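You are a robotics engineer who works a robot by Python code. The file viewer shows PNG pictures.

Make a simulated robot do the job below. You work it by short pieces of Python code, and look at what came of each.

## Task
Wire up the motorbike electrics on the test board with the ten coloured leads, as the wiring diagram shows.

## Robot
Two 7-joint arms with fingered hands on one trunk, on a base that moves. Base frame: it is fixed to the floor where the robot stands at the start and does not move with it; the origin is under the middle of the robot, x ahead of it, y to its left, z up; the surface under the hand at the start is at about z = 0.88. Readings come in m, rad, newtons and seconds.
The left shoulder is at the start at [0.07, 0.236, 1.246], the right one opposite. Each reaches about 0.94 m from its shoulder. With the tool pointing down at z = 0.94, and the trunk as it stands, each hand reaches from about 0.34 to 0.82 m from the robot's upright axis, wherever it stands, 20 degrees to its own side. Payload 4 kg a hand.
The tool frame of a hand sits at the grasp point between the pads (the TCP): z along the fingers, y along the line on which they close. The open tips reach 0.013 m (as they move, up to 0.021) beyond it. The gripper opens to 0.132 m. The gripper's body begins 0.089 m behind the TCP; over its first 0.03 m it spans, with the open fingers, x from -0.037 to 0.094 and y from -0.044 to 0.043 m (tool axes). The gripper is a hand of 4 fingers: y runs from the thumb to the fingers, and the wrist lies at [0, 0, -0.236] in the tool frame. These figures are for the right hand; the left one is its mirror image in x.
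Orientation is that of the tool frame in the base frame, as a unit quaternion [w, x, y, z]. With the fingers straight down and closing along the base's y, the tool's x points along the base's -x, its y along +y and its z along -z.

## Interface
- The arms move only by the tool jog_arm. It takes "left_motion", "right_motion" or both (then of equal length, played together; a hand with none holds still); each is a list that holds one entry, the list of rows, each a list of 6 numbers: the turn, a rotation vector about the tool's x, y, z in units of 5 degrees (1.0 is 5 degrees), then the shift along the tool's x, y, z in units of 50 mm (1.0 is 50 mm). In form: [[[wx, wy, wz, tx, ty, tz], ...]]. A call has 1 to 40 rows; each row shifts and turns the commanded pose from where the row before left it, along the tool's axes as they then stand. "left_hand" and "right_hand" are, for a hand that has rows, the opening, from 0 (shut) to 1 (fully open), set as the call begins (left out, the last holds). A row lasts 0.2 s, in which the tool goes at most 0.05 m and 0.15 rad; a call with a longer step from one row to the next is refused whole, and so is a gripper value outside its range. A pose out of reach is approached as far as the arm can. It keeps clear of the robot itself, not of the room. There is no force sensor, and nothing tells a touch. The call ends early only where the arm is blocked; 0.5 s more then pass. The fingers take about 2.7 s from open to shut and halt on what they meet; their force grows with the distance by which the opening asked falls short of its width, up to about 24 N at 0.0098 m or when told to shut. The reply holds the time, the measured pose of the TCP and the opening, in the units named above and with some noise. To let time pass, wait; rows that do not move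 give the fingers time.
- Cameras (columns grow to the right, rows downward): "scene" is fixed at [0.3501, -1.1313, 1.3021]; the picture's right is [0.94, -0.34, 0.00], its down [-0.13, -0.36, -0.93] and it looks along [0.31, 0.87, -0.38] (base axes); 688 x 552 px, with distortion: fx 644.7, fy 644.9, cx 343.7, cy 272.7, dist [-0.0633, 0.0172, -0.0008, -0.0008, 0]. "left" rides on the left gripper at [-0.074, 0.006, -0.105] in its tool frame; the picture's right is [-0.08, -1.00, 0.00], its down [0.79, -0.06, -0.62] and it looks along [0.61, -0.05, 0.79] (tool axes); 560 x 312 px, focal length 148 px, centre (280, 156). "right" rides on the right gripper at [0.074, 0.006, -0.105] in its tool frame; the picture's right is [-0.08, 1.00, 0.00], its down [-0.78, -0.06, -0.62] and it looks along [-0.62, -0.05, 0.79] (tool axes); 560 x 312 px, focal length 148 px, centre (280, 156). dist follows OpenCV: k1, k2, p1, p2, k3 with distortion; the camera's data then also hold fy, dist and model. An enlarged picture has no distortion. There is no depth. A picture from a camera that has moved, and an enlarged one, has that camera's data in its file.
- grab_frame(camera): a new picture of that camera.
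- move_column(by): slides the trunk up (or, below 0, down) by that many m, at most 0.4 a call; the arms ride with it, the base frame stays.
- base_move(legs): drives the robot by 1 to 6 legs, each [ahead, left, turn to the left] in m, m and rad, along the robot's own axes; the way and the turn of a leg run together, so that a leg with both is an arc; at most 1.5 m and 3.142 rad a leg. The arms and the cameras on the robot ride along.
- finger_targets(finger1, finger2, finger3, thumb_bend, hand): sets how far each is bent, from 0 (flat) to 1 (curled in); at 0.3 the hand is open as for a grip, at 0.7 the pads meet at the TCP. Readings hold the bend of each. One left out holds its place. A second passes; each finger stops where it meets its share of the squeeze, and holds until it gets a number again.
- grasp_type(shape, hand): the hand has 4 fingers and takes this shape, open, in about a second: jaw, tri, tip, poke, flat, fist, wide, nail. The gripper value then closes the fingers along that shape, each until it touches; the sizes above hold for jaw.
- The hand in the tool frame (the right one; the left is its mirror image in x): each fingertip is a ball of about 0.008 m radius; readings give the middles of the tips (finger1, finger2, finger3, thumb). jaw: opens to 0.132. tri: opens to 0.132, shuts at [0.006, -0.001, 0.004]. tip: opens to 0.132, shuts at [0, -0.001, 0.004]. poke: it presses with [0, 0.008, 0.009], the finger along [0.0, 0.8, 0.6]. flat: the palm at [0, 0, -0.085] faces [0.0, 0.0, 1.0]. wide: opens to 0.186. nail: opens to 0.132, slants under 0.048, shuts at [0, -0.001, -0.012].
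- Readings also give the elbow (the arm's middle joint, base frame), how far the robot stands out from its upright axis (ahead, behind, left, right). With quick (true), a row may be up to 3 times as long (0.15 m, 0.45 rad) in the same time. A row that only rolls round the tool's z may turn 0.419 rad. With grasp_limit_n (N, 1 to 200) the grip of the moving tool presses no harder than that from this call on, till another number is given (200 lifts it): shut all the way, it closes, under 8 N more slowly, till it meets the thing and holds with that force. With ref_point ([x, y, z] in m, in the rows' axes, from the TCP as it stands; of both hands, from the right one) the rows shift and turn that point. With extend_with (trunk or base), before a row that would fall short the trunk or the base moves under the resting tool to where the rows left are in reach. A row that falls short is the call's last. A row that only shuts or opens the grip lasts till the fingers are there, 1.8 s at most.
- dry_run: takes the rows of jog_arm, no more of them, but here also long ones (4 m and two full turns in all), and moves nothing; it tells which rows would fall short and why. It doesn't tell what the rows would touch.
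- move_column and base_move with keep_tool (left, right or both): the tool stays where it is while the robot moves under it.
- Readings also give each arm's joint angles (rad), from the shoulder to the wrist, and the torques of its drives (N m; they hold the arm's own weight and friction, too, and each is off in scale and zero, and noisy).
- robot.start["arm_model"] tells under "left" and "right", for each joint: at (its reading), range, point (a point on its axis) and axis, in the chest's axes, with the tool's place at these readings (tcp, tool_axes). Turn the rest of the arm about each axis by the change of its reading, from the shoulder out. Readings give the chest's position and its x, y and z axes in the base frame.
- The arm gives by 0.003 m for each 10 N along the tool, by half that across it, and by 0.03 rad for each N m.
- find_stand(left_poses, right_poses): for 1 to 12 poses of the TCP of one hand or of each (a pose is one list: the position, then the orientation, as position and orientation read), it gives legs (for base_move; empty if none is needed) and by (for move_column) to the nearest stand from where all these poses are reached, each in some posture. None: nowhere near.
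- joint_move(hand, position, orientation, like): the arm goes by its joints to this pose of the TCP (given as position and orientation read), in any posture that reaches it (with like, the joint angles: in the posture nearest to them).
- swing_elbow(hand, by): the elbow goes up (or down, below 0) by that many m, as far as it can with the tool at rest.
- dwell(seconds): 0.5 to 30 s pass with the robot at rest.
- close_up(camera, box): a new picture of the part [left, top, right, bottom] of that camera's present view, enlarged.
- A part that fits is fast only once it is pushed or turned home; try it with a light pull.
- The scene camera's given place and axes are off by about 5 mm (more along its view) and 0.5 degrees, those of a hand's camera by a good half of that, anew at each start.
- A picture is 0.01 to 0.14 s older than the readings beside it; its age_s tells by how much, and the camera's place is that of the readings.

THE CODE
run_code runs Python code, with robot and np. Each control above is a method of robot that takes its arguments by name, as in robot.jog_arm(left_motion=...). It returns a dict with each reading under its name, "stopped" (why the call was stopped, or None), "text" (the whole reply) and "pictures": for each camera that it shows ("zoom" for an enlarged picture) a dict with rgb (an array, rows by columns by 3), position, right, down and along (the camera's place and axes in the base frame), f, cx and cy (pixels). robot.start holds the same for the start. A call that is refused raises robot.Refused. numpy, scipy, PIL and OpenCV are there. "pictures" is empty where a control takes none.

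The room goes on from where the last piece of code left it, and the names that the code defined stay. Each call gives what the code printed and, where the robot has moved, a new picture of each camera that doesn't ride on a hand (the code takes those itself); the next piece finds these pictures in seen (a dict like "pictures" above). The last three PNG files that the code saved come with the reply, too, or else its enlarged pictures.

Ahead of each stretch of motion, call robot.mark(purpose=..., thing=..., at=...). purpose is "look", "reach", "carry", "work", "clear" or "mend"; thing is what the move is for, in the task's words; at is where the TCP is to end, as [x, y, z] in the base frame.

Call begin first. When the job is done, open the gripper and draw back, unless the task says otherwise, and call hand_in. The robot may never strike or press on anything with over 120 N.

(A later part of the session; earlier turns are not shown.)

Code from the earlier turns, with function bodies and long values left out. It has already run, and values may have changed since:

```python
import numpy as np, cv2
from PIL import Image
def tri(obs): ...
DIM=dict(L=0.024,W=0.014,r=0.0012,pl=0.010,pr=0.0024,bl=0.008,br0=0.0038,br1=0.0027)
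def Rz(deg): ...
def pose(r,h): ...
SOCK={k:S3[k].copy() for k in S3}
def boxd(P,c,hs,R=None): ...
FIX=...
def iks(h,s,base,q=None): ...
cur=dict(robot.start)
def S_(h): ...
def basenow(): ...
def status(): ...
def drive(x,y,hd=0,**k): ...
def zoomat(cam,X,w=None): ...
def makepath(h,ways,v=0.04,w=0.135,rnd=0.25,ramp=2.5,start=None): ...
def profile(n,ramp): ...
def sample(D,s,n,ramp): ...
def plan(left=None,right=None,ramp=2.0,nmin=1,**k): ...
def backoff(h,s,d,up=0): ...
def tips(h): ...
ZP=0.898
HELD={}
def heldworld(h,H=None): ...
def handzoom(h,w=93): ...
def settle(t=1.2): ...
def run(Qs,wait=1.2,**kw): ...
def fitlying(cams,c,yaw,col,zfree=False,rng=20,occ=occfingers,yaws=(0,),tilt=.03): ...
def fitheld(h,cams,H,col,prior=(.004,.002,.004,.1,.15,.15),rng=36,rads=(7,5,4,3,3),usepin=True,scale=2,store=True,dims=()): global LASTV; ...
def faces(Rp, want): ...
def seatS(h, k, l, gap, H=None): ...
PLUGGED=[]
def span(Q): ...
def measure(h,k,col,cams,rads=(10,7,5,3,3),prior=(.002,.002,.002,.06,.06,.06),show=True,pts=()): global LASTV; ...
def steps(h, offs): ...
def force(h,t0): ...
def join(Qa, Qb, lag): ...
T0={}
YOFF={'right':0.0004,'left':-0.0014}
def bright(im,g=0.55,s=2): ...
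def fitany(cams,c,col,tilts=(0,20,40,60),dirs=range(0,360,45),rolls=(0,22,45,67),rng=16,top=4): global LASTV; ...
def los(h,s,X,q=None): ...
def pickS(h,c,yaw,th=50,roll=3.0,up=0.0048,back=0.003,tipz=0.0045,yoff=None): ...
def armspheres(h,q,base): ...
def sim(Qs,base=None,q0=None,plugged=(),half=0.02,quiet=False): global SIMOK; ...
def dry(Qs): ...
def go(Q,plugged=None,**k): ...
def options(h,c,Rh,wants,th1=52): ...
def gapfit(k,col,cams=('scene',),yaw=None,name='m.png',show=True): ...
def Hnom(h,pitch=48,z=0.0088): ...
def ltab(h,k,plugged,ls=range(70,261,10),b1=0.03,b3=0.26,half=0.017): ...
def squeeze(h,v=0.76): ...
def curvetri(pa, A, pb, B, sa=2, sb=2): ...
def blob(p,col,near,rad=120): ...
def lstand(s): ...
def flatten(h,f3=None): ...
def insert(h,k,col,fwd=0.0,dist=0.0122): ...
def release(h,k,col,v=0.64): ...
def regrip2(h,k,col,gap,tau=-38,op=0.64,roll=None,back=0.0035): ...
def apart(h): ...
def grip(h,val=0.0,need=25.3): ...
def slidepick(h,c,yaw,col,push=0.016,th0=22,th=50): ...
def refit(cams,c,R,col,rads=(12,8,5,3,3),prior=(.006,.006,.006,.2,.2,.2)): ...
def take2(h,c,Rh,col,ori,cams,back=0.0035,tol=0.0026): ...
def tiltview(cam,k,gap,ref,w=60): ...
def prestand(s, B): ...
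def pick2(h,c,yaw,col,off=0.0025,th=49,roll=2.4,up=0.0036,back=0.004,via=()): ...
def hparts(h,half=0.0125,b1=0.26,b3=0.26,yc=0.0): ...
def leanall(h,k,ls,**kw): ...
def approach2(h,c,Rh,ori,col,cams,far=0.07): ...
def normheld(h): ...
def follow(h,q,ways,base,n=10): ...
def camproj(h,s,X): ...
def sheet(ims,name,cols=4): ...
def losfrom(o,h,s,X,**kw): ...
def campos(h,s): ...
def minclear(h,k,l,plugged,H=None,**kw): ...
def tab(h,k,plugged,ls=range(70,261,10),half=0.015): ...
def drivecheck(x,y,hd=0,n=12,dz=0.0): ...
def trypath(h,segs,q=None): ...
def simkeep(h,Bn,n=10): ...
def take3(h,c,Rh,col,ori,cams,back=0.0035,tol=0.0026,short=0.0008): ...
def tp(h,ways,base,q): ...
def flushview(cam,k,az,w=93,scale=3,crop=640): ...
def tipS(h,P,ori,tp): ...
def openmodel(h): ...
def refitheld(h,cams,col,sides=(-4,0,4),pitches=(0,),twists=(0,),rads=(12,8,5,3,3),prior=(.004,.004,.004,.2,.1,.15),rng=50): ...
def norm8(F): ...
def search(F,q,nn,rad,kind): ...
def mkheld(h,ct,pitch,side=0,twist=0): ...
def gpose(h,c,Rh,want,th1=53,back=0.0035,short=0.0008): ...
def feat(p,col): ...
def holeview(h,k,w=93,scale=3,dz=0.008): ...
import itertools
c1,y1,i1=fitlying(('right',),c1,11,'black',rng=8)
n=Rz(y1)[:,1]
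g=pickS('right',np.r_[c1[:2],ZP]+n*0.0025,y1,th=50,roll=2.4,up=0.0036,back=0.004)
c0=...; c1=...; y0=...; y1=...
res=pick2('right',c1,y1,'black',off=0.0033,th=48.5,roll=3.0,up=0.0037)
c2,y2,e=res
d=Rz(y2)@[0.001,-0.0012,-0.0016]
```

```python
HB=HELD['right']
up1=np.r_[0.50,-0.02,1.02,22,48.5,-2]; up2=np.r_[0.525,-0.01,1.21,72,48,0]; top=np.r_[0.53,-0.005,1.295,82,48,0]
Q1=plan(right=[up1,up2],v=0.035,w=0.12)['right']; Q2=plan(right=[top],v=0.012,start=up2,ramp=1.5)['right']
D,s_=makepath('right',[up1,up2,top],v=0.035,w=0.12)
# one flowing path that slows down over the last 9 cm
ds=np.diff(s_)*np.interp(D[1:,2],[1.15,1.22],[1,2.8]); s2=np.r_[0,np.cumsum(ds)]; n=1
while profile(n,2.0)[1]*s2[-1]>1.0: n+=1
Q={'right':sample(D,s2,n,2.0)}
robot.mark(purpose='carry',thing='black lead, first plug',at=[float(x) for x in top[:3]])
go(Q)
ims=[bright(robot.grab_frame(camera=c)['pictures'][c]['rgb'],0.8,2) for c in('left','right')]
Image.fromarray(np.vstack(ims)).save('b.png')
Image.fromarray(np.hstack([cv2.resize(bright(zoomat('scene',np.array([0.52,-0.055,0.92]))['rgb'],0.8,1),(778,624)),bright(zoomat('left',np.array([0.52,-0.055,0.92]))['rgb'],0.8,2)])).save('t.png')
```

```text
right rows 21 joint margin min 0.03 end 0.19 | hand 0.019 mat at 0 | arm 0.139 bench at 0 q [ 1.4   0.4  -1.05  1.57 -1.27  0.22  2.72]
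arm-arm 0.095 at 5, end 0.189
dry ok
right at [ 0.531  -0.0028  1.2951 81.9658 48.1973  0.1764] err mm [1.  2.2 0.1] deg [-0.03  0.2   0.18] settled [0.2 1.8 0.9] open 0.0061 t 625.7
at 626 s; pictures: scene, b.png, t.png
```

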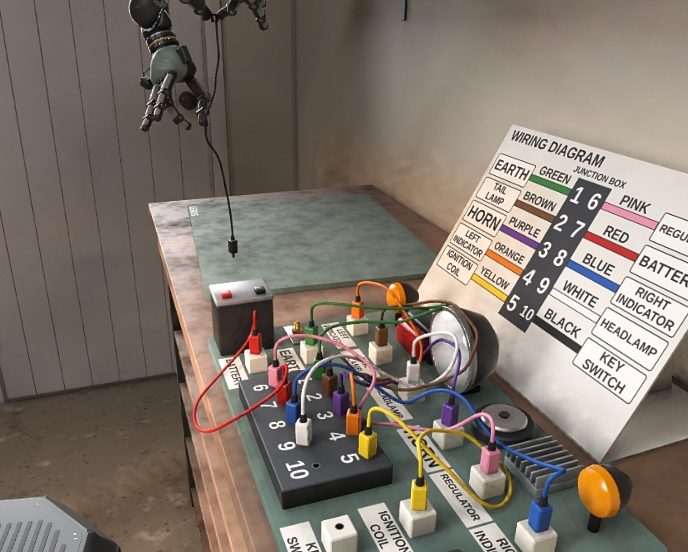

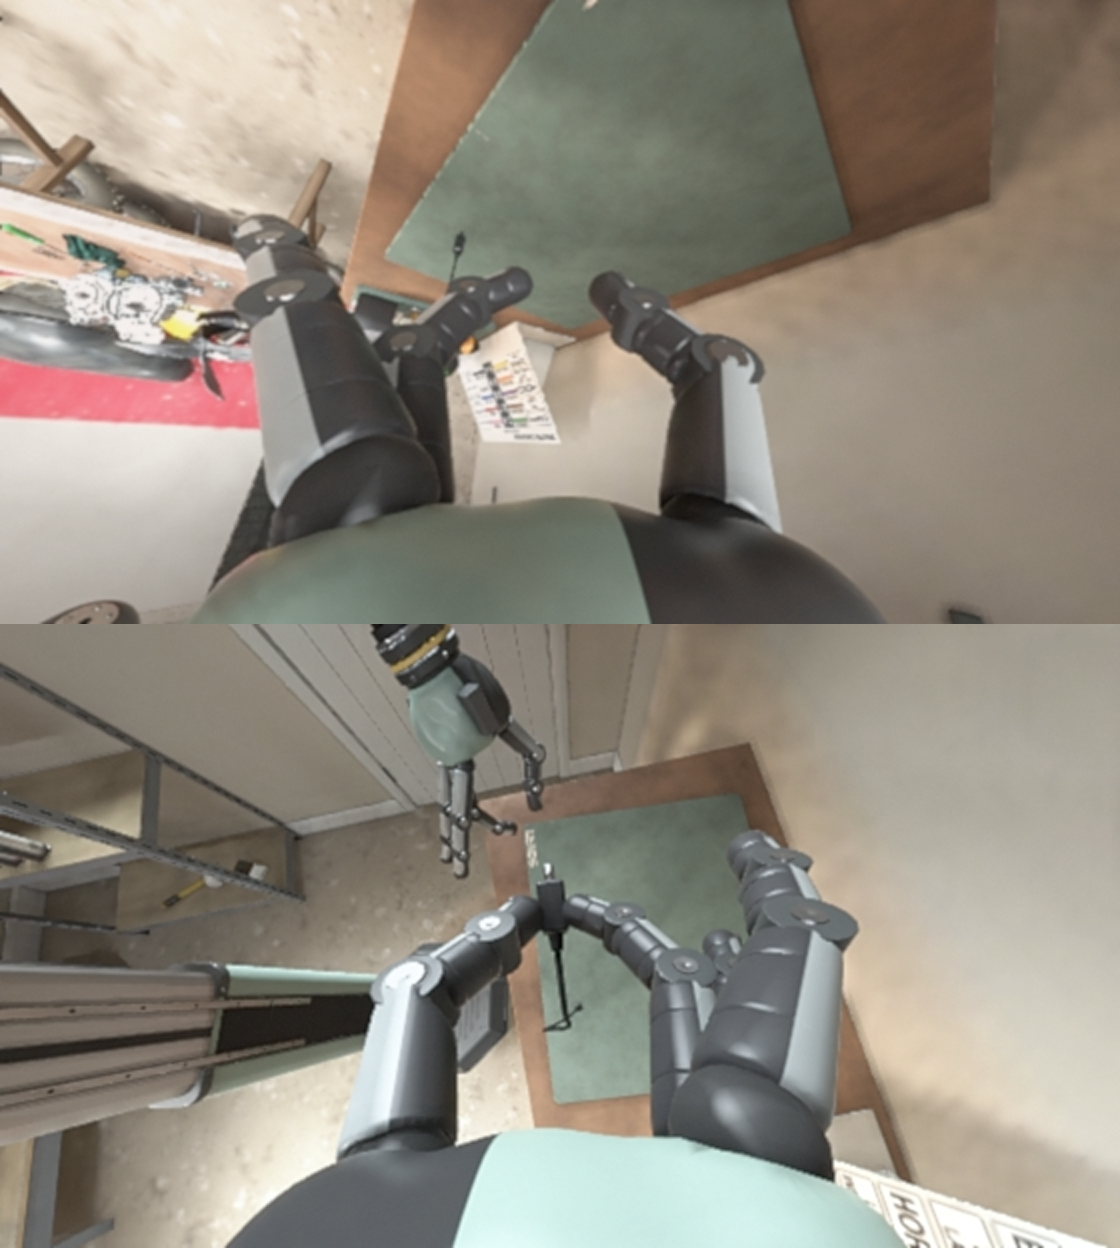

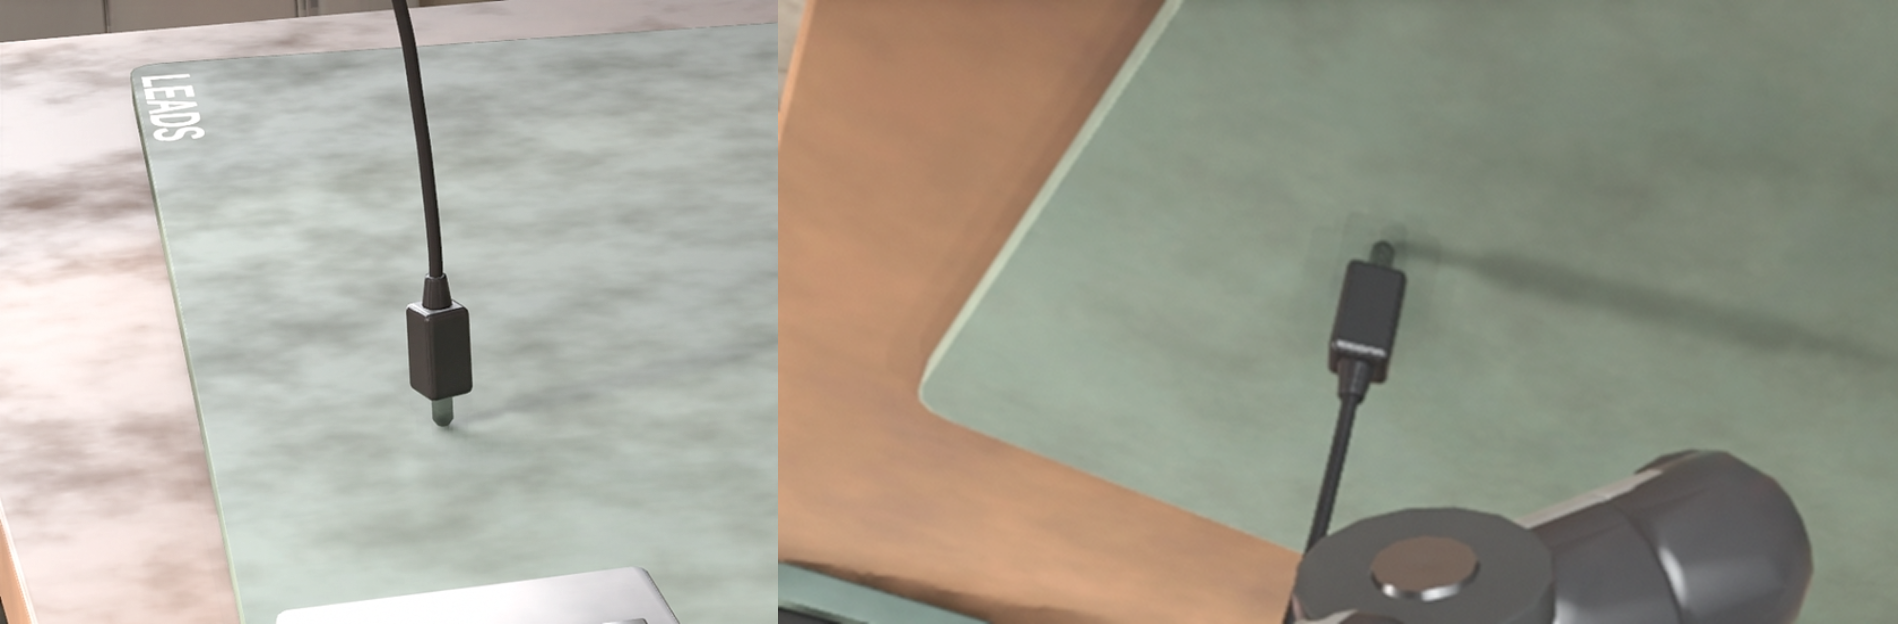

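```python
X0=np.array([0.52,-0.055,0.92]); ps_,pl_=zoomat('scene',X0),zoomat('left',X0); H_,W_=ps_['rgb'].shape[:2]
cc=tri([(ps_,439*W_/778,350*H_/624),(pl_,(1367-778)/2,318/2)]); print(cc); cc=cc[0]
cB,RB,ims=fitany(('scene','left'),cc,'black',tilts=(0,12),rng=10); sheet(ims,'t.png',2)
options('left',cB,RB,(-150,-200,-245,-290))
```

```text
(array([ 0.5295, -0.0652,  0.9116]), [np.float64(0.0009444647390752445), np.float64(0.000944464739075431)])
[([0.0, 0.05, -1.0], 0.38), ([0.0, 0.05, -1.0], 0.36), ([0.0, 0.05, -1.0], 0.39), ([0.0, 0.05, -1.0], 0.39)]
black c [ 0.5298 -0.0689  0.9139] axis [ 0.0014  0.0485 -0.9988] tilt 3 to az 88 face az -74 tip z over mat 1.4 offs [[-0.2, -0.0, -0.1]] e 0.36
-150 [   0.527   -0.071    0.92  -166.472  -38.779   -3.406] (np.float64(0.009822623789462734), 'mat') 0.42
-200 [   0.527   -0.071    0.92  -166.472  -38.779   -3.406] (np.float64(0.009822623789462734), 'mat') 0.42
-245 [   0.528   -0.067    0.921 -254.962  -35.341   -1.015] (np.float64(0.017725205479163106), 'mat') 0.74
-290 [   0.528   -0.067    0.921 -254.962  -35.341   -1.015] (np.float64(0.017725205479163106), 'mat') 0.74
at 626 s; pictures: t.png
```

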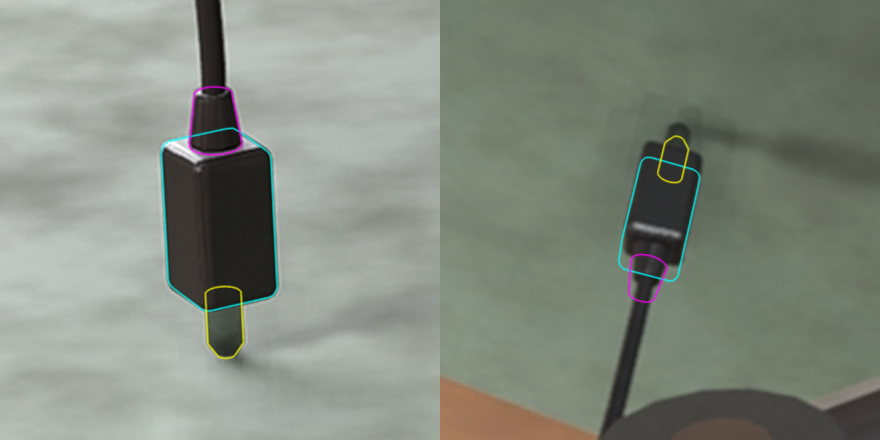

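```python
cB=np.array([0.5302,-0.0655,0.9125]); cB,RB,ims=refit(('scene','left'),cB,RB,'black',rads=(4,3,3),prior=(.002,.002,.001,.05,.05,.1))
g,Rp=gpose('left',cB,RB,-255,th1=53); print(g)
cB,RB=approach2('left',cB,RB,g[3:],'black',('left','scene'))
```

```text
black [ 0.5301 -0.0666  0.9131] axis [ 0.     0.044 -0.999] az -74 e 0.62
[   0.5287   -0.0644    0.9205 -254.6101  -34.5676   -0.8689]
left rows 12 joint margin min 0.40 end 0.88 | hand 0.025 mat at 12 | arm 0.145 mat at 12 q [ 1.08  0.69 -1.66  1.63 -0.58 -0.2  -0.43]
arm-arm 0.110 at 12, end 0.110
dry ok
left at [   0.5217   -0.0395    0.9267 -254.5361  -34.7227   -0.7396] err mm [-0.3  0.3 -1.2] deg [ 0.07 -0.16  0.13] settled [ 1.2  1.5 -1.5] open 0.0249 t 628.6
black [ 0.5302 -0.064   0.9118] axis [-0.001  0.022 -1.   ] az -72 e 0.33
at 629 s; pictures: scene, t.png
```

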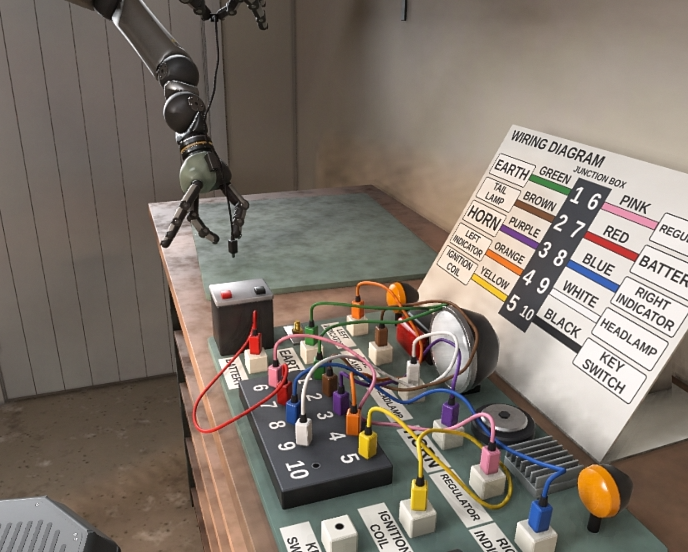

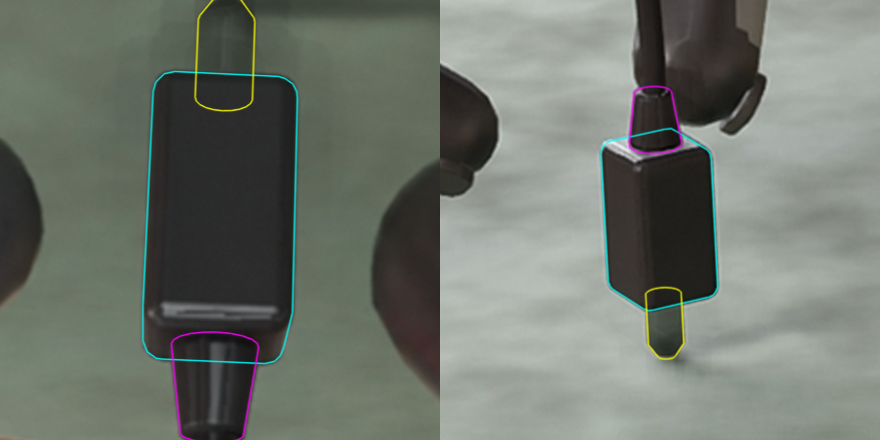

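```python
g,Rp=gpose('left',cB,RB,-255,th1=52.5,short=0.0012); print(g)
if go(plan(left=[g],v=0.012,ramp=1.5),wait=0.6):
    cB,RB,ims=refit(('left','scene'),cB,RB,'black',rads=(8,5,3,3)); sheet(ims,'t.png',2)
    P,R=pose(cur,'left'); Rp=faces(RB,-255); F=np.array(cur['left_fingertips']); m=P+R@[0,YOFF['left'],0.004]
    print('pinch in plug frame (along, across, up)',(Rp.T@(m-cB)*1000).round(1),'y axis',(Rp.T@R[:,1]).round(3))
```

```text
[   0.5287   -0.0613    0.9195 -252.701   -36.2709   -0.4011]
left rows 4 joint margin min 0.70 end 0.82 | hand 0.016 mat at 4 | arm 0.133 mat at 4 q [ 1.11  0.63 -1.75  1.57 -0.48 -0.18 -0.38]
arm-arm 0.107 at 4, end 0.107
dry ok
left at [   0.5282   -0.0624    0.9205 -252.8703  -36.2209   -0.2745] err mm [-0.5 -1.1  1. ] deg [-0.17  0.05  0.13] settled [ 0.9  1.2 -1.7] open 0.0249 t 629.9
black [ 0.5299 -0.0639  0.9115] axis [-0.002  0.015 -1.   ] az -72 e 0.38
pinch in plug frame (along, across, up) [-5.8  0.5 -0.4] y axis [0.001 1.    0.008]
at 630 s; pictures: scene, t.png
```

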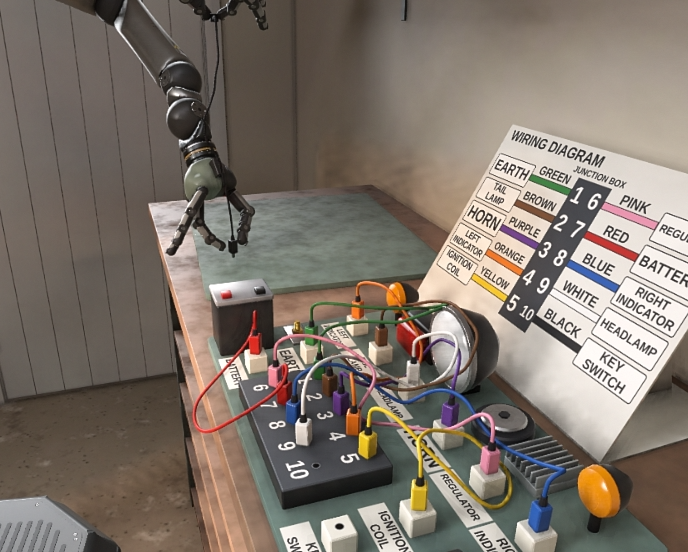

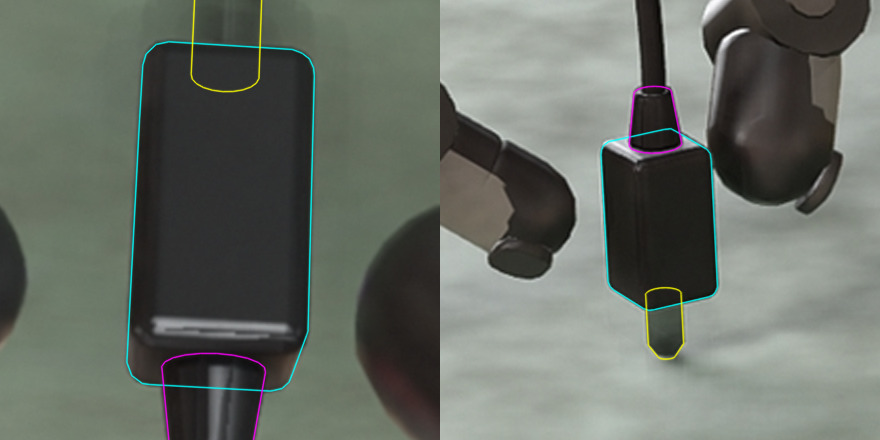

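```python
if grip('left',0.0,need=26):
    P,R=pose(cur,'left'); Rp=faces(RB,-255)
    ims=fitheld('left',('left','scene'),(R.T@(cB-P),R.T@Rp),'black',rng=0,rads=(10,7,5,3,3)); normheld('left')
    ims+=fitheld('right',('right',),HELD['right'],'black',rng=0,rads=(5,3,3),prior=(.001,.002,.001,.05,.05,.1),store=False)
    sheet(ims,'t.png',3); print(cur['left_fingertips'],cur['right_fingertips'],cur['right_bend'])
for hh,k,ls in(('right','10',(100,110,120,130,140,150)),('left','KEY',(100,110,120,130,140,160,180))):
    leanall(hh,k,ls,half=0.0125,plugged=PLUGGED+(['10'] if k=='KEY' else []))
```

```text
left open 0.01 tips [[0.001, 0.0102, 0.0042], [-0.0002, -0.0136, 0.003]] t 631.4
left apart 23.9 [0.11, 0.69, 0.09, 0.66] t 631.4
black left c [ 0.5293 -0.063   0.9123] axis [ 0.0391  0.02   -0.999 ] | in tool mm [-5.5 -2.   8.3] pitch 53.3 side -2.2 offs [[0.8, 0.1, 0.6]] e 0.49 []
black right c [0.5305 0.0022 1.286 ] axis [ 0.1108  0.9936 -0.0229] | in tool mm [-1.9 -0.9 10.4] pitch 49.4 side -1.7 offs [] e 0.49 []
[[-0.0234, 0.0923, -0.0031], [0.001, 0.0102, 0.0042], [0.0227, 0.095, -0.0046], [-0.0002, -0.0136, 0.003]] [[0.0233, 0.077, 0.0041], [-0.0006, 0.0105, 0.0048], [-0.0227, 0.0774, 0.0038], [0.0004, -0.0139, 0.0042]] [0.28, 0.68, 0.27, 0.68]
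r 10 100 th 8p5 body 18key
r 10 110 th 15p5
r 10 120 
r 10 130 f2 18p9
r 10 140 f2 16p9 f1 20board
r 10 150 f2 12p9 f1 14jb f3 15p8
l KEY 100 body 17p9
l KEY 110 
l KEY 120 
l KEY 130 
l KEY 140 f2 19key th 19p10 f3 18key
l KEY 160 f2 11key f1 18key f3 10key
l KEY 180 f2 8key f1 -8key f3 10key
at 631 s; pictures: scene, t.png
```

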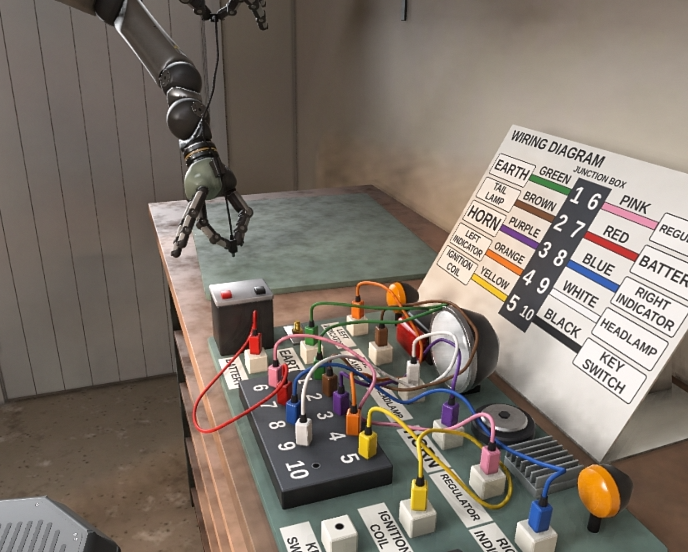

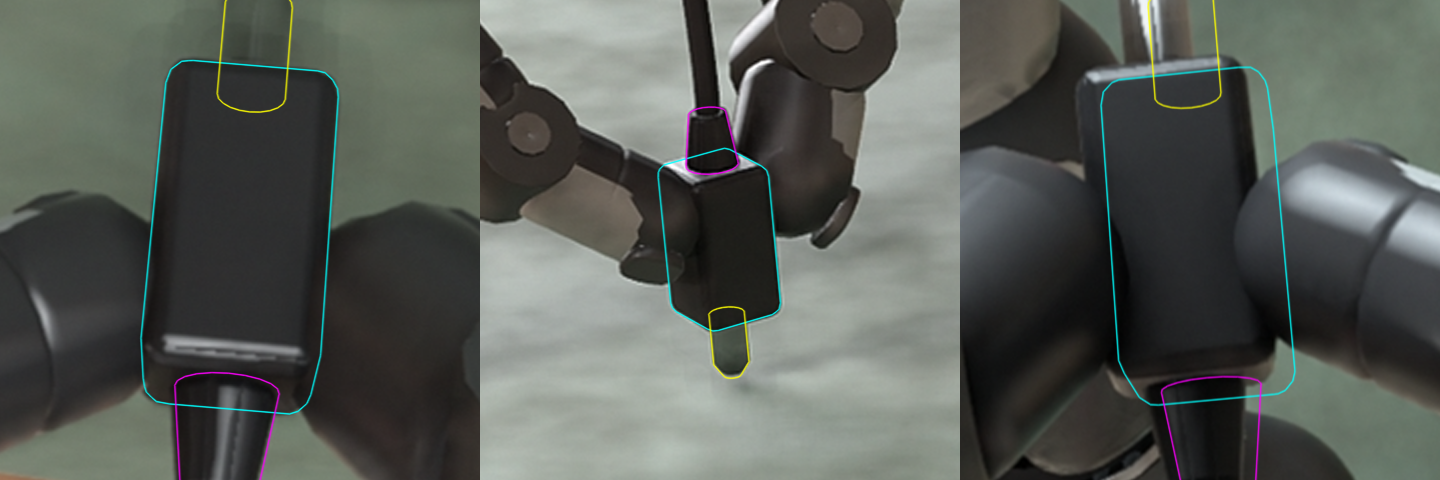

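```python
s10=seatS('right','10',122,0); sK=seatS('left','KEY',120,0); print(s10,sK)
for B in((0,-0.47,-10),(0,-0.52,-12),(0,-0.55,-18),(-0.03,-0.52,-18),(0.0,-0.50,-22),(-0.03,-0.5,-12)):
    Bq=(B[0],B[1],np.radians(B[2]),1.43); o=[]
    for h,s in(('right',s10),('right',s10+[0,0,0.19,0,0,0]),('left',sK),('left',np.r_[0.52,-0.50,1.08,-235,-33,0])):
        m,q=iks(h,s,Bq)
        if q is None: o.append(None); continue
        A=armspheres(h,q,Bq); o.append((round(float(m),2),round(float((boxd(A[:,:3],*FIX['scenecam'])-A[:,3]).min()),2),los(h,s,SOCK['10' if h=='right' else 'KEY']+[0,0,0.005],q)))
    print(B,o)
```

```text
[  0.4854  -0.6847   0.9357 236.4722 -41.4272  -3.0191] [   0.4832   -0.756     0.939  -240.6404  -36.6206    2.6795]
(0, -0.47, -10) [(0.8, 0.15, -0.013), (0.48, 0.12, 0.086), (0.5, 0.47, 0.005), (0.42, 0.67, 0.25)]
(0, -0.52, -12) [(0.77, 0.13, -0.013), (0.47, 0.09, 0.086), (0.69, 0.47, 0.005), (0.36, 0.67, 0.25)]
(0, -0.55, -18) [(0.68, 0.14, -0.013), (0.45, 0.08, 0.086), (0.8, 0.47, 0.005), (0.26, 0.67, 0.25)]
(-0.03, -0.52, -18) [(0.66, 0.16, -0.013), (0.43, 0.12, 0.086), (0.8, 0.47, 0.005), (0.37, 0.67, 0.25)]
(0.0, -0.5, -22) [(0.62, 0.17, -0.013), (0.43, 0.12, 0.086), (0.84, 0.47, 0.005), (0.25, 0.67, 0.25)]
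(-0.03, -0.5, -12) [(0.73, 0.15, -0.013), (0.46, 0.12, 0.086), (0.62, 0.47, 0.005), (0.46, 0.67, 0.25)]
at 631 s; pictures: none, as the robot has not moved
```

```python
B=(-0.02,-0.51,-13)
pR=prestand([0.485,-0.69,1.13,230,-39,-2],B); pL=prestand([0.535,-0.47,1.14,-232,-35,2],B); print(pR,pL)
Qr=plan(right=[np.r_[0.52,-0.07,1.26,115,20,0],np.r_[0.50,-0.13,1.19,170,-22,0],pR],w=0.135)
n=len(Qr['right'])-1
Ql=plan(left=[S_('left')+[0,0.005,0.05,0,0,0],np.r_[0.535,0.02,1.08,-238,-35,1],pL],nmin=n-2)
Q=join(Ql,Qr,2); sim(Q,plugged=PLUGGED,half=0.0125); dry(Q); span(Q)
```

```text
[  0.4902  -0.1553   1.13   232.9857 -39.      -2.    ] [   0.5287    0.0671    1.14   -229.0143  -35.        2.    ]
left rows 28 joint margin min 0.36 end 0.36 | hand 0.019 mat at 0 | arm 0.136 mat at 0 q [ 1.32  1.08 -1.39  2.15 -1.   -0.28  0.25]
right rows 28 joint margin min 0.09 end 0.50 | hand 0.174 shelf at 8 | arm 0.170 shelf at 8 q [ 1.67  0.85 -1.91  2.01 -0.63 -0.03  0.  ]
arm-arm 0.034 at 20, end 0.077
dry ok
span [0.36 0.35 0.35 0.33 0.32 0.3  0.28 0.27 0.26 0.25 0.23 0.22 0.21 0.2  0.2  0.19 0.19 0.19 0.19 0.19 0.19 0.2  0.2  0.21 0.21 0.21 0.22 0.22 0.22]
at 631 s; pictures: scene
```

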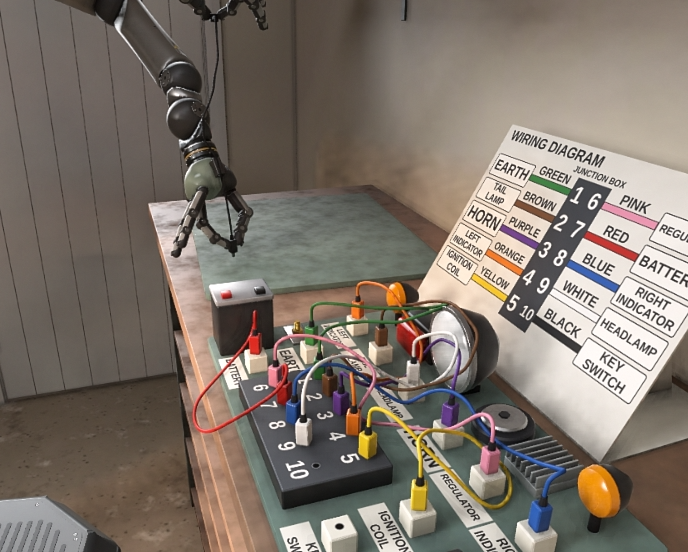

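```python
Qr=plan(right=[np.r_[0.52,-0.09,1.25,115,20,0],np.r_[0.50,-0.165,1.18,170,-22,0],pR],w=0.135); n=len(Qr['right'])-1
Ql=plan(left=[S_('left')+[0,0.005,0.05,0,0,0],np.r_[0.54,0.045,1.08,-238,-35,1],pL],nmin=n-4)
Q=join(Ql,Qr,2); span(Q)
robot.mark(purpose='carry',thing='black lead to the board',at=[0.485,-0.69,1.13])
if go(Q):
    drivecheck(*B); ims=[bright(robot.grab_frame(camera=c)['pictures'][c]['rgb'],0.8,2) for c in('left','right')]
    Image.fromarray(np.vstack(ims)).save('b.png')
```

```text
span [0.36 0.35 0.34 0.33 0.31 0.29 0.27 0.26 0.25 0.24 0.23 0.23 0.22 0.22 0.22 0.22 0.23 0.23 0.23 0.23 0.23 0.23 0.23 0.22 0.22 0.22 0.22 0.22 0.22]
left rows 28 joint margin min 0.36 end 0.36 | hand 0.019 mat at 0 | arm 0.136 mat at 0 q [ 1.33  1.08 -1.4   2.15 -1.   -0.28  0.25]
right rows 28 joint margin min 0.09 end 0.50 | hand 0.174 shelf at 8 | arm 0.170 shelf at 8 q [ 1.65  0.86 -1.88  2.01 -0.64 -0.03 -0.01]
arm-arm 0.060 at 23, end 0.077
dry ok
left at [   0.5296    0.0694    1.1391 -229.232   -34.9951    1.4725] err mm [ 0.9  2.3 -0.9] deg [-0.22  0.   -0.53] settled [ 1.7  1.1 -0.1] open 0.0101 t 638.0
right at [  0.4915  -0.1577   1.1304 233.3158 -39.0349  -1.5751] err mm [ 1.3 -2.4  0.4] deg [ 0.33 -0.03  0.42] settled [ 0.6 -1.5  0.6] open 0.0063 t 638.0
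[('left', (0.142, 'bat', 0.75)), ('right', (0.136, 'bat', 0.5))]
at 638 s; pictures: scene, b.png
```

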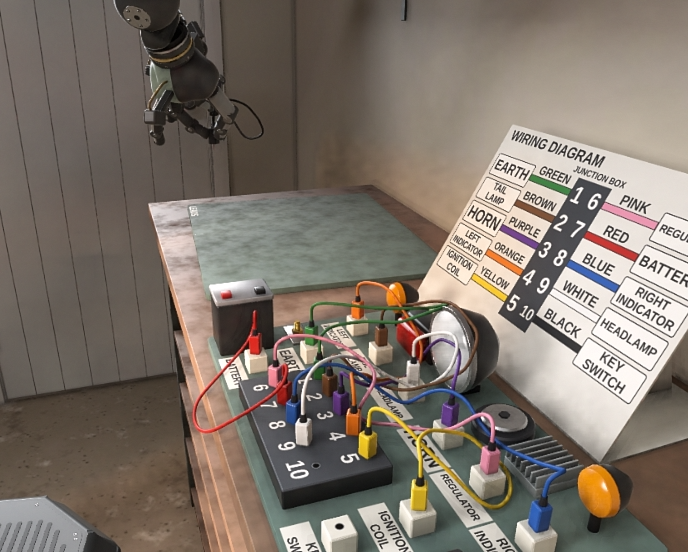

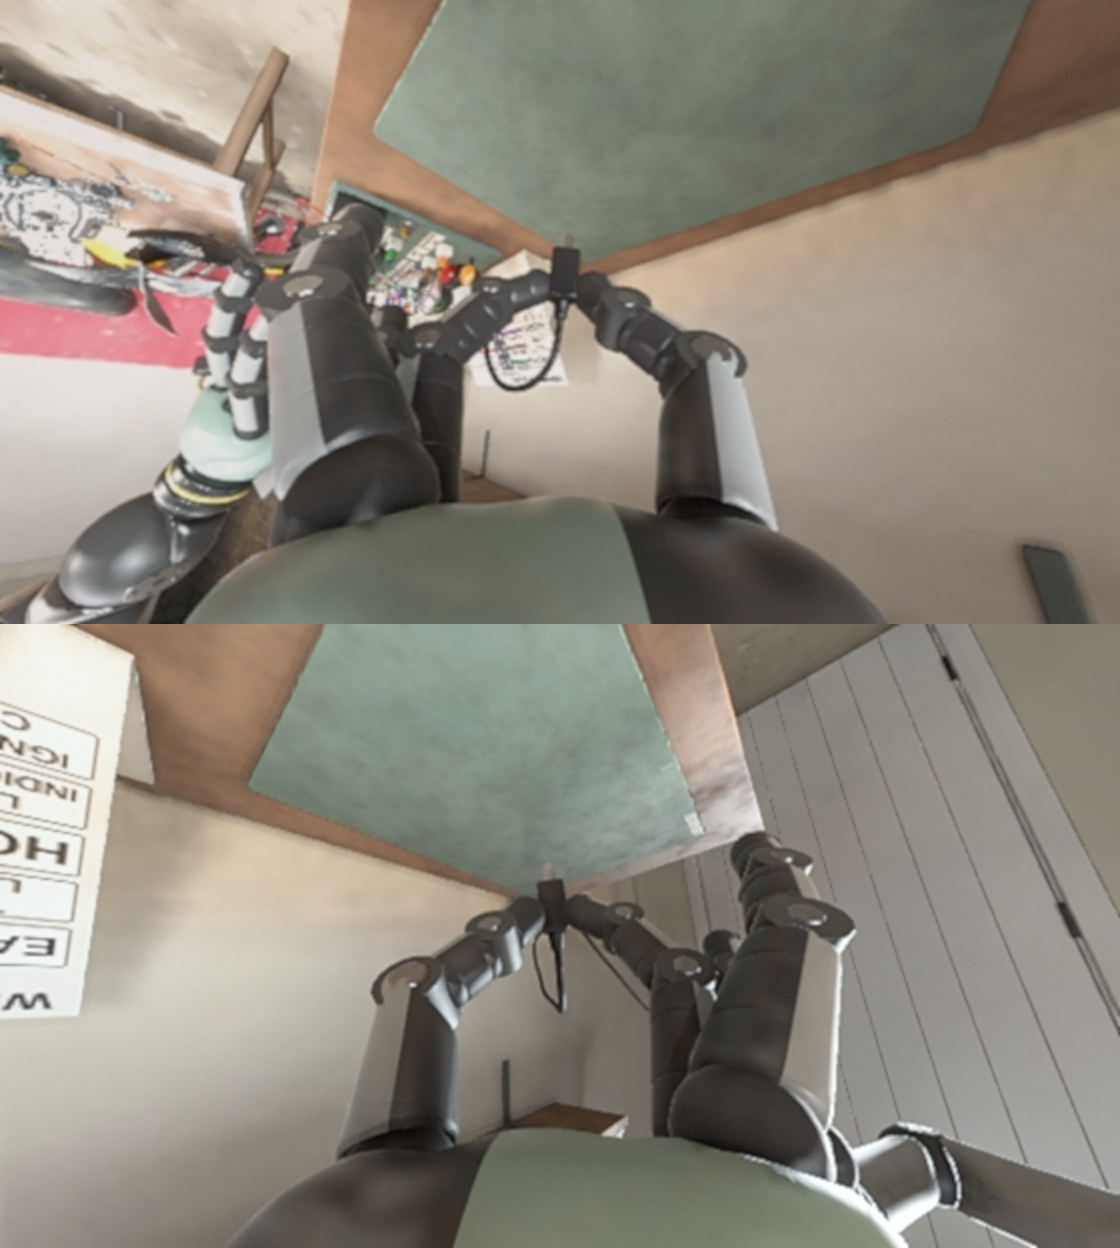

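```python
drive(*B); settle(0.6); status()
HB=HELD['right']; ims=refitheld('right',('right','scene'),'black',sides=(0,),rng=20,rads=(8,5,3,3),prior=(.002,.003,.002,.08,.1,.15)); c_,_=heldworld('right')
ims.append(bright(zoomat('left',c_)['rgb'],0.7,1)); sheet(ims,'t.png',3)
ims=[bright(robot.grab_frame(camera=c)['pictures'][c]['rgb'],0.8,2) for c in('left','right')]
Image.fromarray(np.vstack(ims)).save('b.png')
```

```text
t 641.6 base [-0.0237, -0.5147, -0.235] chest [-0.0196, -0.5185, 1.432]
left [   0.5357   -0.4797    1.1385 -232.5826  -34.9498    1.3613] open 0.0101 q [ 1.6   1.09 -1.72  2.18 -0.87 -0.26  0.3 ]
right [  0.4853  -0.7029   1.1307 229.999  -39.0797  -1.8064] open 0.0063 q [ 1.87  0.8  -2.16  2.03 -0.46 -0.    0.07]
[(0.0595, (0, 0, 0))]
black right in tool [-0.7 -0.5 10.7] pitch 47.4 side -3.1 twist 2.4 e 0.52 [[-0.1, -0.1, -0.2]]
at 642 s; pictures: scene, t.png, b.png
```

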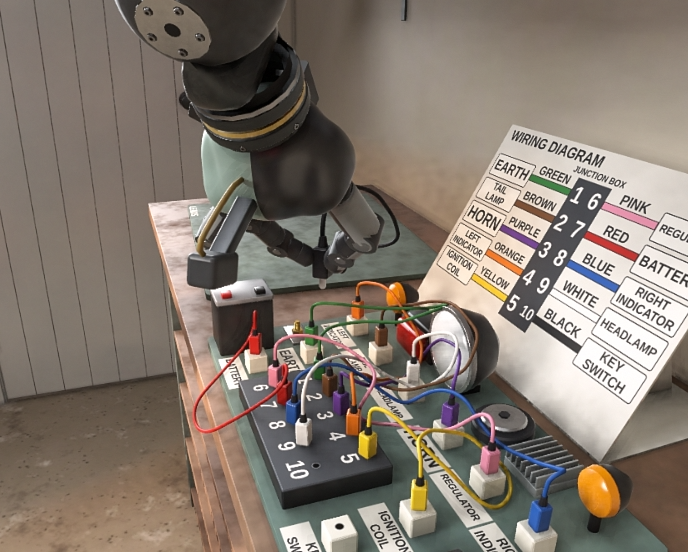

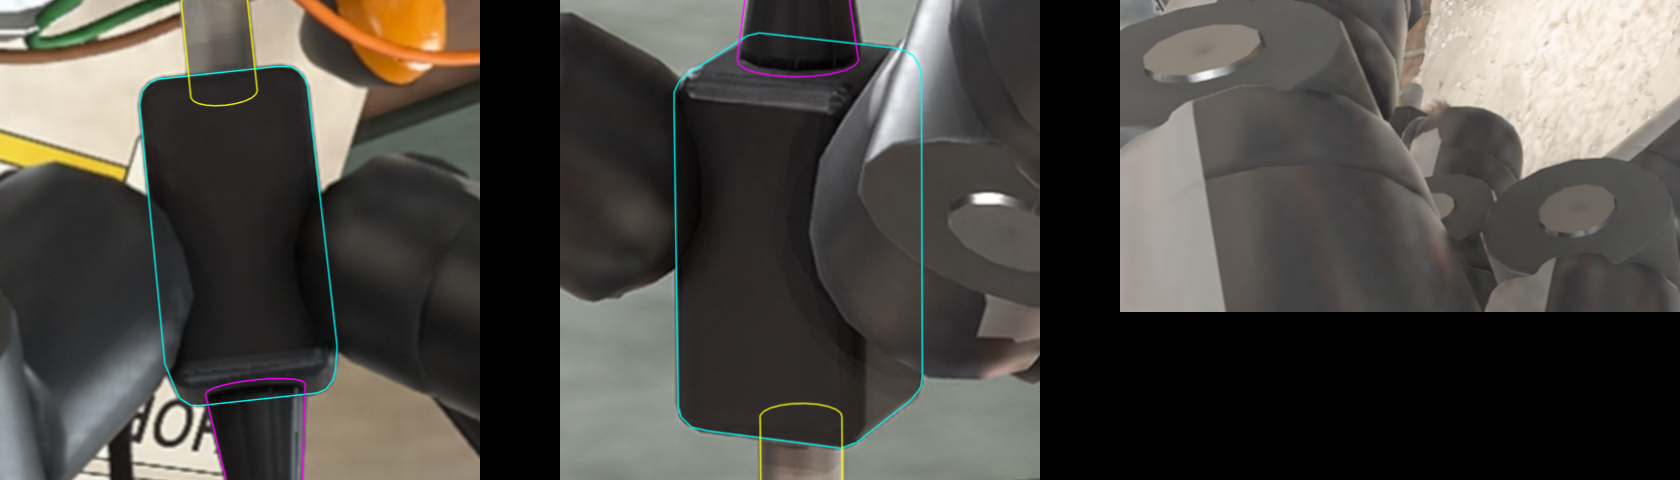

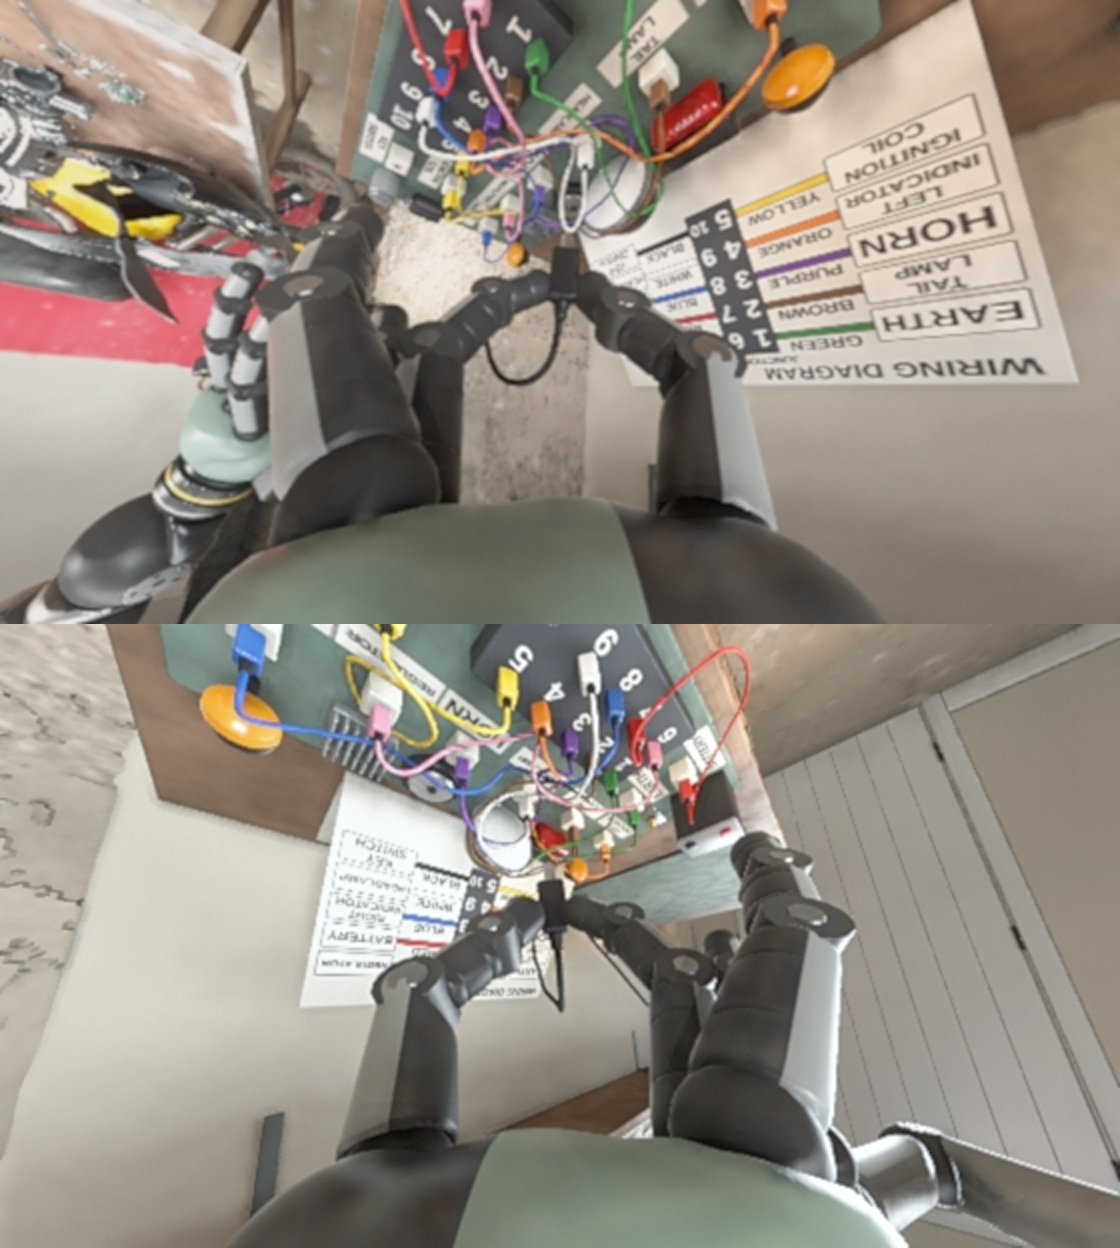

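```python
hv=seatS('right','10',122,0.018); X=SOCK['10']+[0,0,0.008]; print(hv); leanall('right','10',(114,118,122,126),half=0.0125)
def seg(o,X,a,b):
    t=np.linspace(0,1,200)[:,None]; A=o+(X-o)*t; Bq=a+(b-a)*np.linspace(0,1,20)[:,None]; return np.linalg.norm(A[:,None]-Bq[None],axis=2).min()
res=[]
for x,y,z,psi,tau in itertools.product((0.54,0.57,0.60),(-0.50,-0.53,-0.56),(1.06,1.09),(-225,-240,-255,-270),(-20,-30)):
    s=np.array([x,y,z,psi,tau,0.]); uv=camproj('left',s,X); o=campos('left',s)
    if not(20<uv[0]<540 and 15<uv[1]<200): continue
    l1=losfrom(o,'right',hv,X); l2=losfrom(o+(X-o)/np.linalg.norm(X-o)*0.03,'left',s,X); l3=min(seg(o,X,SOCK[k],SOCK[k]+[0,0,0.055]) for k in('9','4','8','3'))
    sp=np.linalg.norm(s[:3]-hv[:3])
    if l1>0.004 and l2>0.008 and l3>0.009 and sp<0.26: res.append((uv[2],s.tolist(),uv[:2].tolist(),l1,l2,round(l3,3),round(sp,2)))
res.sort()
for r_ in res[:14]: print(r_,round(iks('left',np.array(r_[1]),basenow())[0],2))
```

```text
[  0.4858  -0.6843   0.9544 237.5648 -42.5124  -4.232 ]
r 10 114 th 16p5
r 10 118 th 18p5
r 10 122 f2 20p9
r 10 126 f2 19p9
(np.float64(297.0), [0.6, -0.56, 1.06, -240.0, -20.0, 0.0], [182.0, 88.0], 0.016, 0.011, np.float64(0.009), np.float64(0.2)) 0.32
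(np.float64(306.0), [0.6, -0.56, 1.06, -255.0, -30.0, 0.0], [199.0, 92.0], 0.018, 0.014, np.float64(0.011), np.float64(0.2)) 0.41
(np.float64(310.0), [0.57, -0.56, 1.06, -270.0, -30.0, 0.0], [237.0, 108.0], 0.018, 0.025, np.float64(0.011), np.float64(0.18)) 0.37
(np.float64(314.0), [0.57, -0.56, 1.06, -270.0, -20.0, 0.0], [237.0, 124.0], 0.017, 0.013, np.float64(0.011), np.float64(0.18)) 0.32
(np.float64(318.0), [0.6, -0.56, 1.06, -270.0, -30.0, 0.0], [221.0, 106.0], 0.018, 0.022, np.float64(0.015), np.float64(0.2)) 0.36
(np.float64(322.0), [0.6, -0.56, 1.06, -270.0, -20.0, 0.0], [222.0, 123.0], 0.018, 0.017, np.float64(0.015), np.float64(0.2)) 0.3
(np.float64(325.0), [0.6, -0.56, 1.09, -255.0, -30.0, 0.0], [203.0, 79.0], 0.017, 0.024, np.float64(0.011), np.float64(0.22)) 0.38
(np.float64(329.0), [0.57, -0.56, 1.09, -270.0, -30.0, 0.0], [239.0, 95.0], 0.017, 0.033, np.float64(0.011), np.float64(0.2)) 0.36
(np.float64(329.0), [0.6, -0.53, 1.06, -255.0, -30.0, 0.0], [202.0, 104.0], 0.018, 0.01, np.float64(0.01), np.float64(0.22)) 0.41
(np.float64(332.0), [0.6, -0.56, 1.09, -255.0, -20.0, 0.0], [207.0, 98.0], 0.016, 0.016, np.float64(0.012), np.float64(0.22)) 0.31
(np.float64(333.0), [0.57, -0.53, 1.06, -270.0, -30.0, 0.0], [240.0, 117.0], 0.018, 0.018, np.float64(0.01), np.float64(0.21)) 0.37
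(np.float64(335.0), [0.57, -0.56, 1.09, -270.0, -20.0, 0.0], [240.0, 113.0], 0.016, 0.02, np.float64(0.011), np.float64(0.2)) 0.32
(np.float64(337.0), [0.6, -0.56, 1.09, -270.0, -30.0, 0.0], [224.0, 94.0], 0.018, 0.028, np.float64(0.015), np.float64(0.22)) 0.36
(np.float64(341.0), [0.6, -0.53, 1.06, -270.0, -30.0, 0.0], [225.0, 116.0], 0.019, 0.02, np.float64(0.013), np.float64(0.22)) 0.36
at 642 s; pictures: none, as the robot has not moved
```

```python
sl=np.array([0.59,-0.54,1.09,-254,-30,0.])
Q=plan(right=[hv+[0,-0.003,0.05,0,0,0],hv],left=[sl],v=0.035); span(Q)
robot.mark(purpose='carry',thing='black plug to junction box socket 10',at=[float(x) for x in hv[:3]])
if go(Q):
    ims=[bright(robot.grab_frame(camera=c)['pictures'][c]['rgb'],0.8,2) for c in('left','right')]
    Image.fromarray(np.vstack(ims)).save('b.png'); HB=HELD['right']
    measure('right','10','black',('right','left'),rads=(7,5,3,3),prior=(.002,.002,.002,.05,.05,.05));
```

```text
span [0.22 0.22 0.21 0.21 0.2  0.2  0.21 0.21 0.22]
left rows 8 joint margin min 0.35 end 0.56 | hand 0.099 head at 8 | arm 0.175 shelf at 8 q [ 1.47  0.79 -1.66  1.71 -0.91 -0.   -0.17]
right rows 8 joint margin min 0.46 end 0.68 | hand 0.020 p5 at 8 | arm 0.094 scenecam at 6 q [ 1.23  0.72 -1.88  1.63 -0.39  0.09 -0.45]
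arm-arm 0.090 at 1, end 0.129
dry ok
left at [   0.5915   -0.5401    1.0898 -253.7569  -29.97     -0.0659] err mm [ 1.5 -0.1 -0.2] deg [ 0.24  0.03 -0.07] settled [ 0.9  0.8 -1.8] open 0.0101 t 643.7
right at [  0.4865  -0.6835   0.9535 237.7547 -42.3512  -3.8067] err mm [ 0.6  0.9 -0.8] deg [0.19 0.16 0.43] settled [0.3 0.4 1.5] open 0.0063 t 643.7
   right hole 0.97 [-1.2  0.2 -1. ]
   left hole 0.94 [-1.  -0.8  1.1]
right 10 tip-hole mm [-0.6  1.3  6.4] axis [-0.012  0.01  -1.   ] gap 16.2 | in tool [ 0.2  0.4 11.2] pitch 47.7 side -1.9 e 0.52
at 644 s; pictures: scene, b.png, m.png
```

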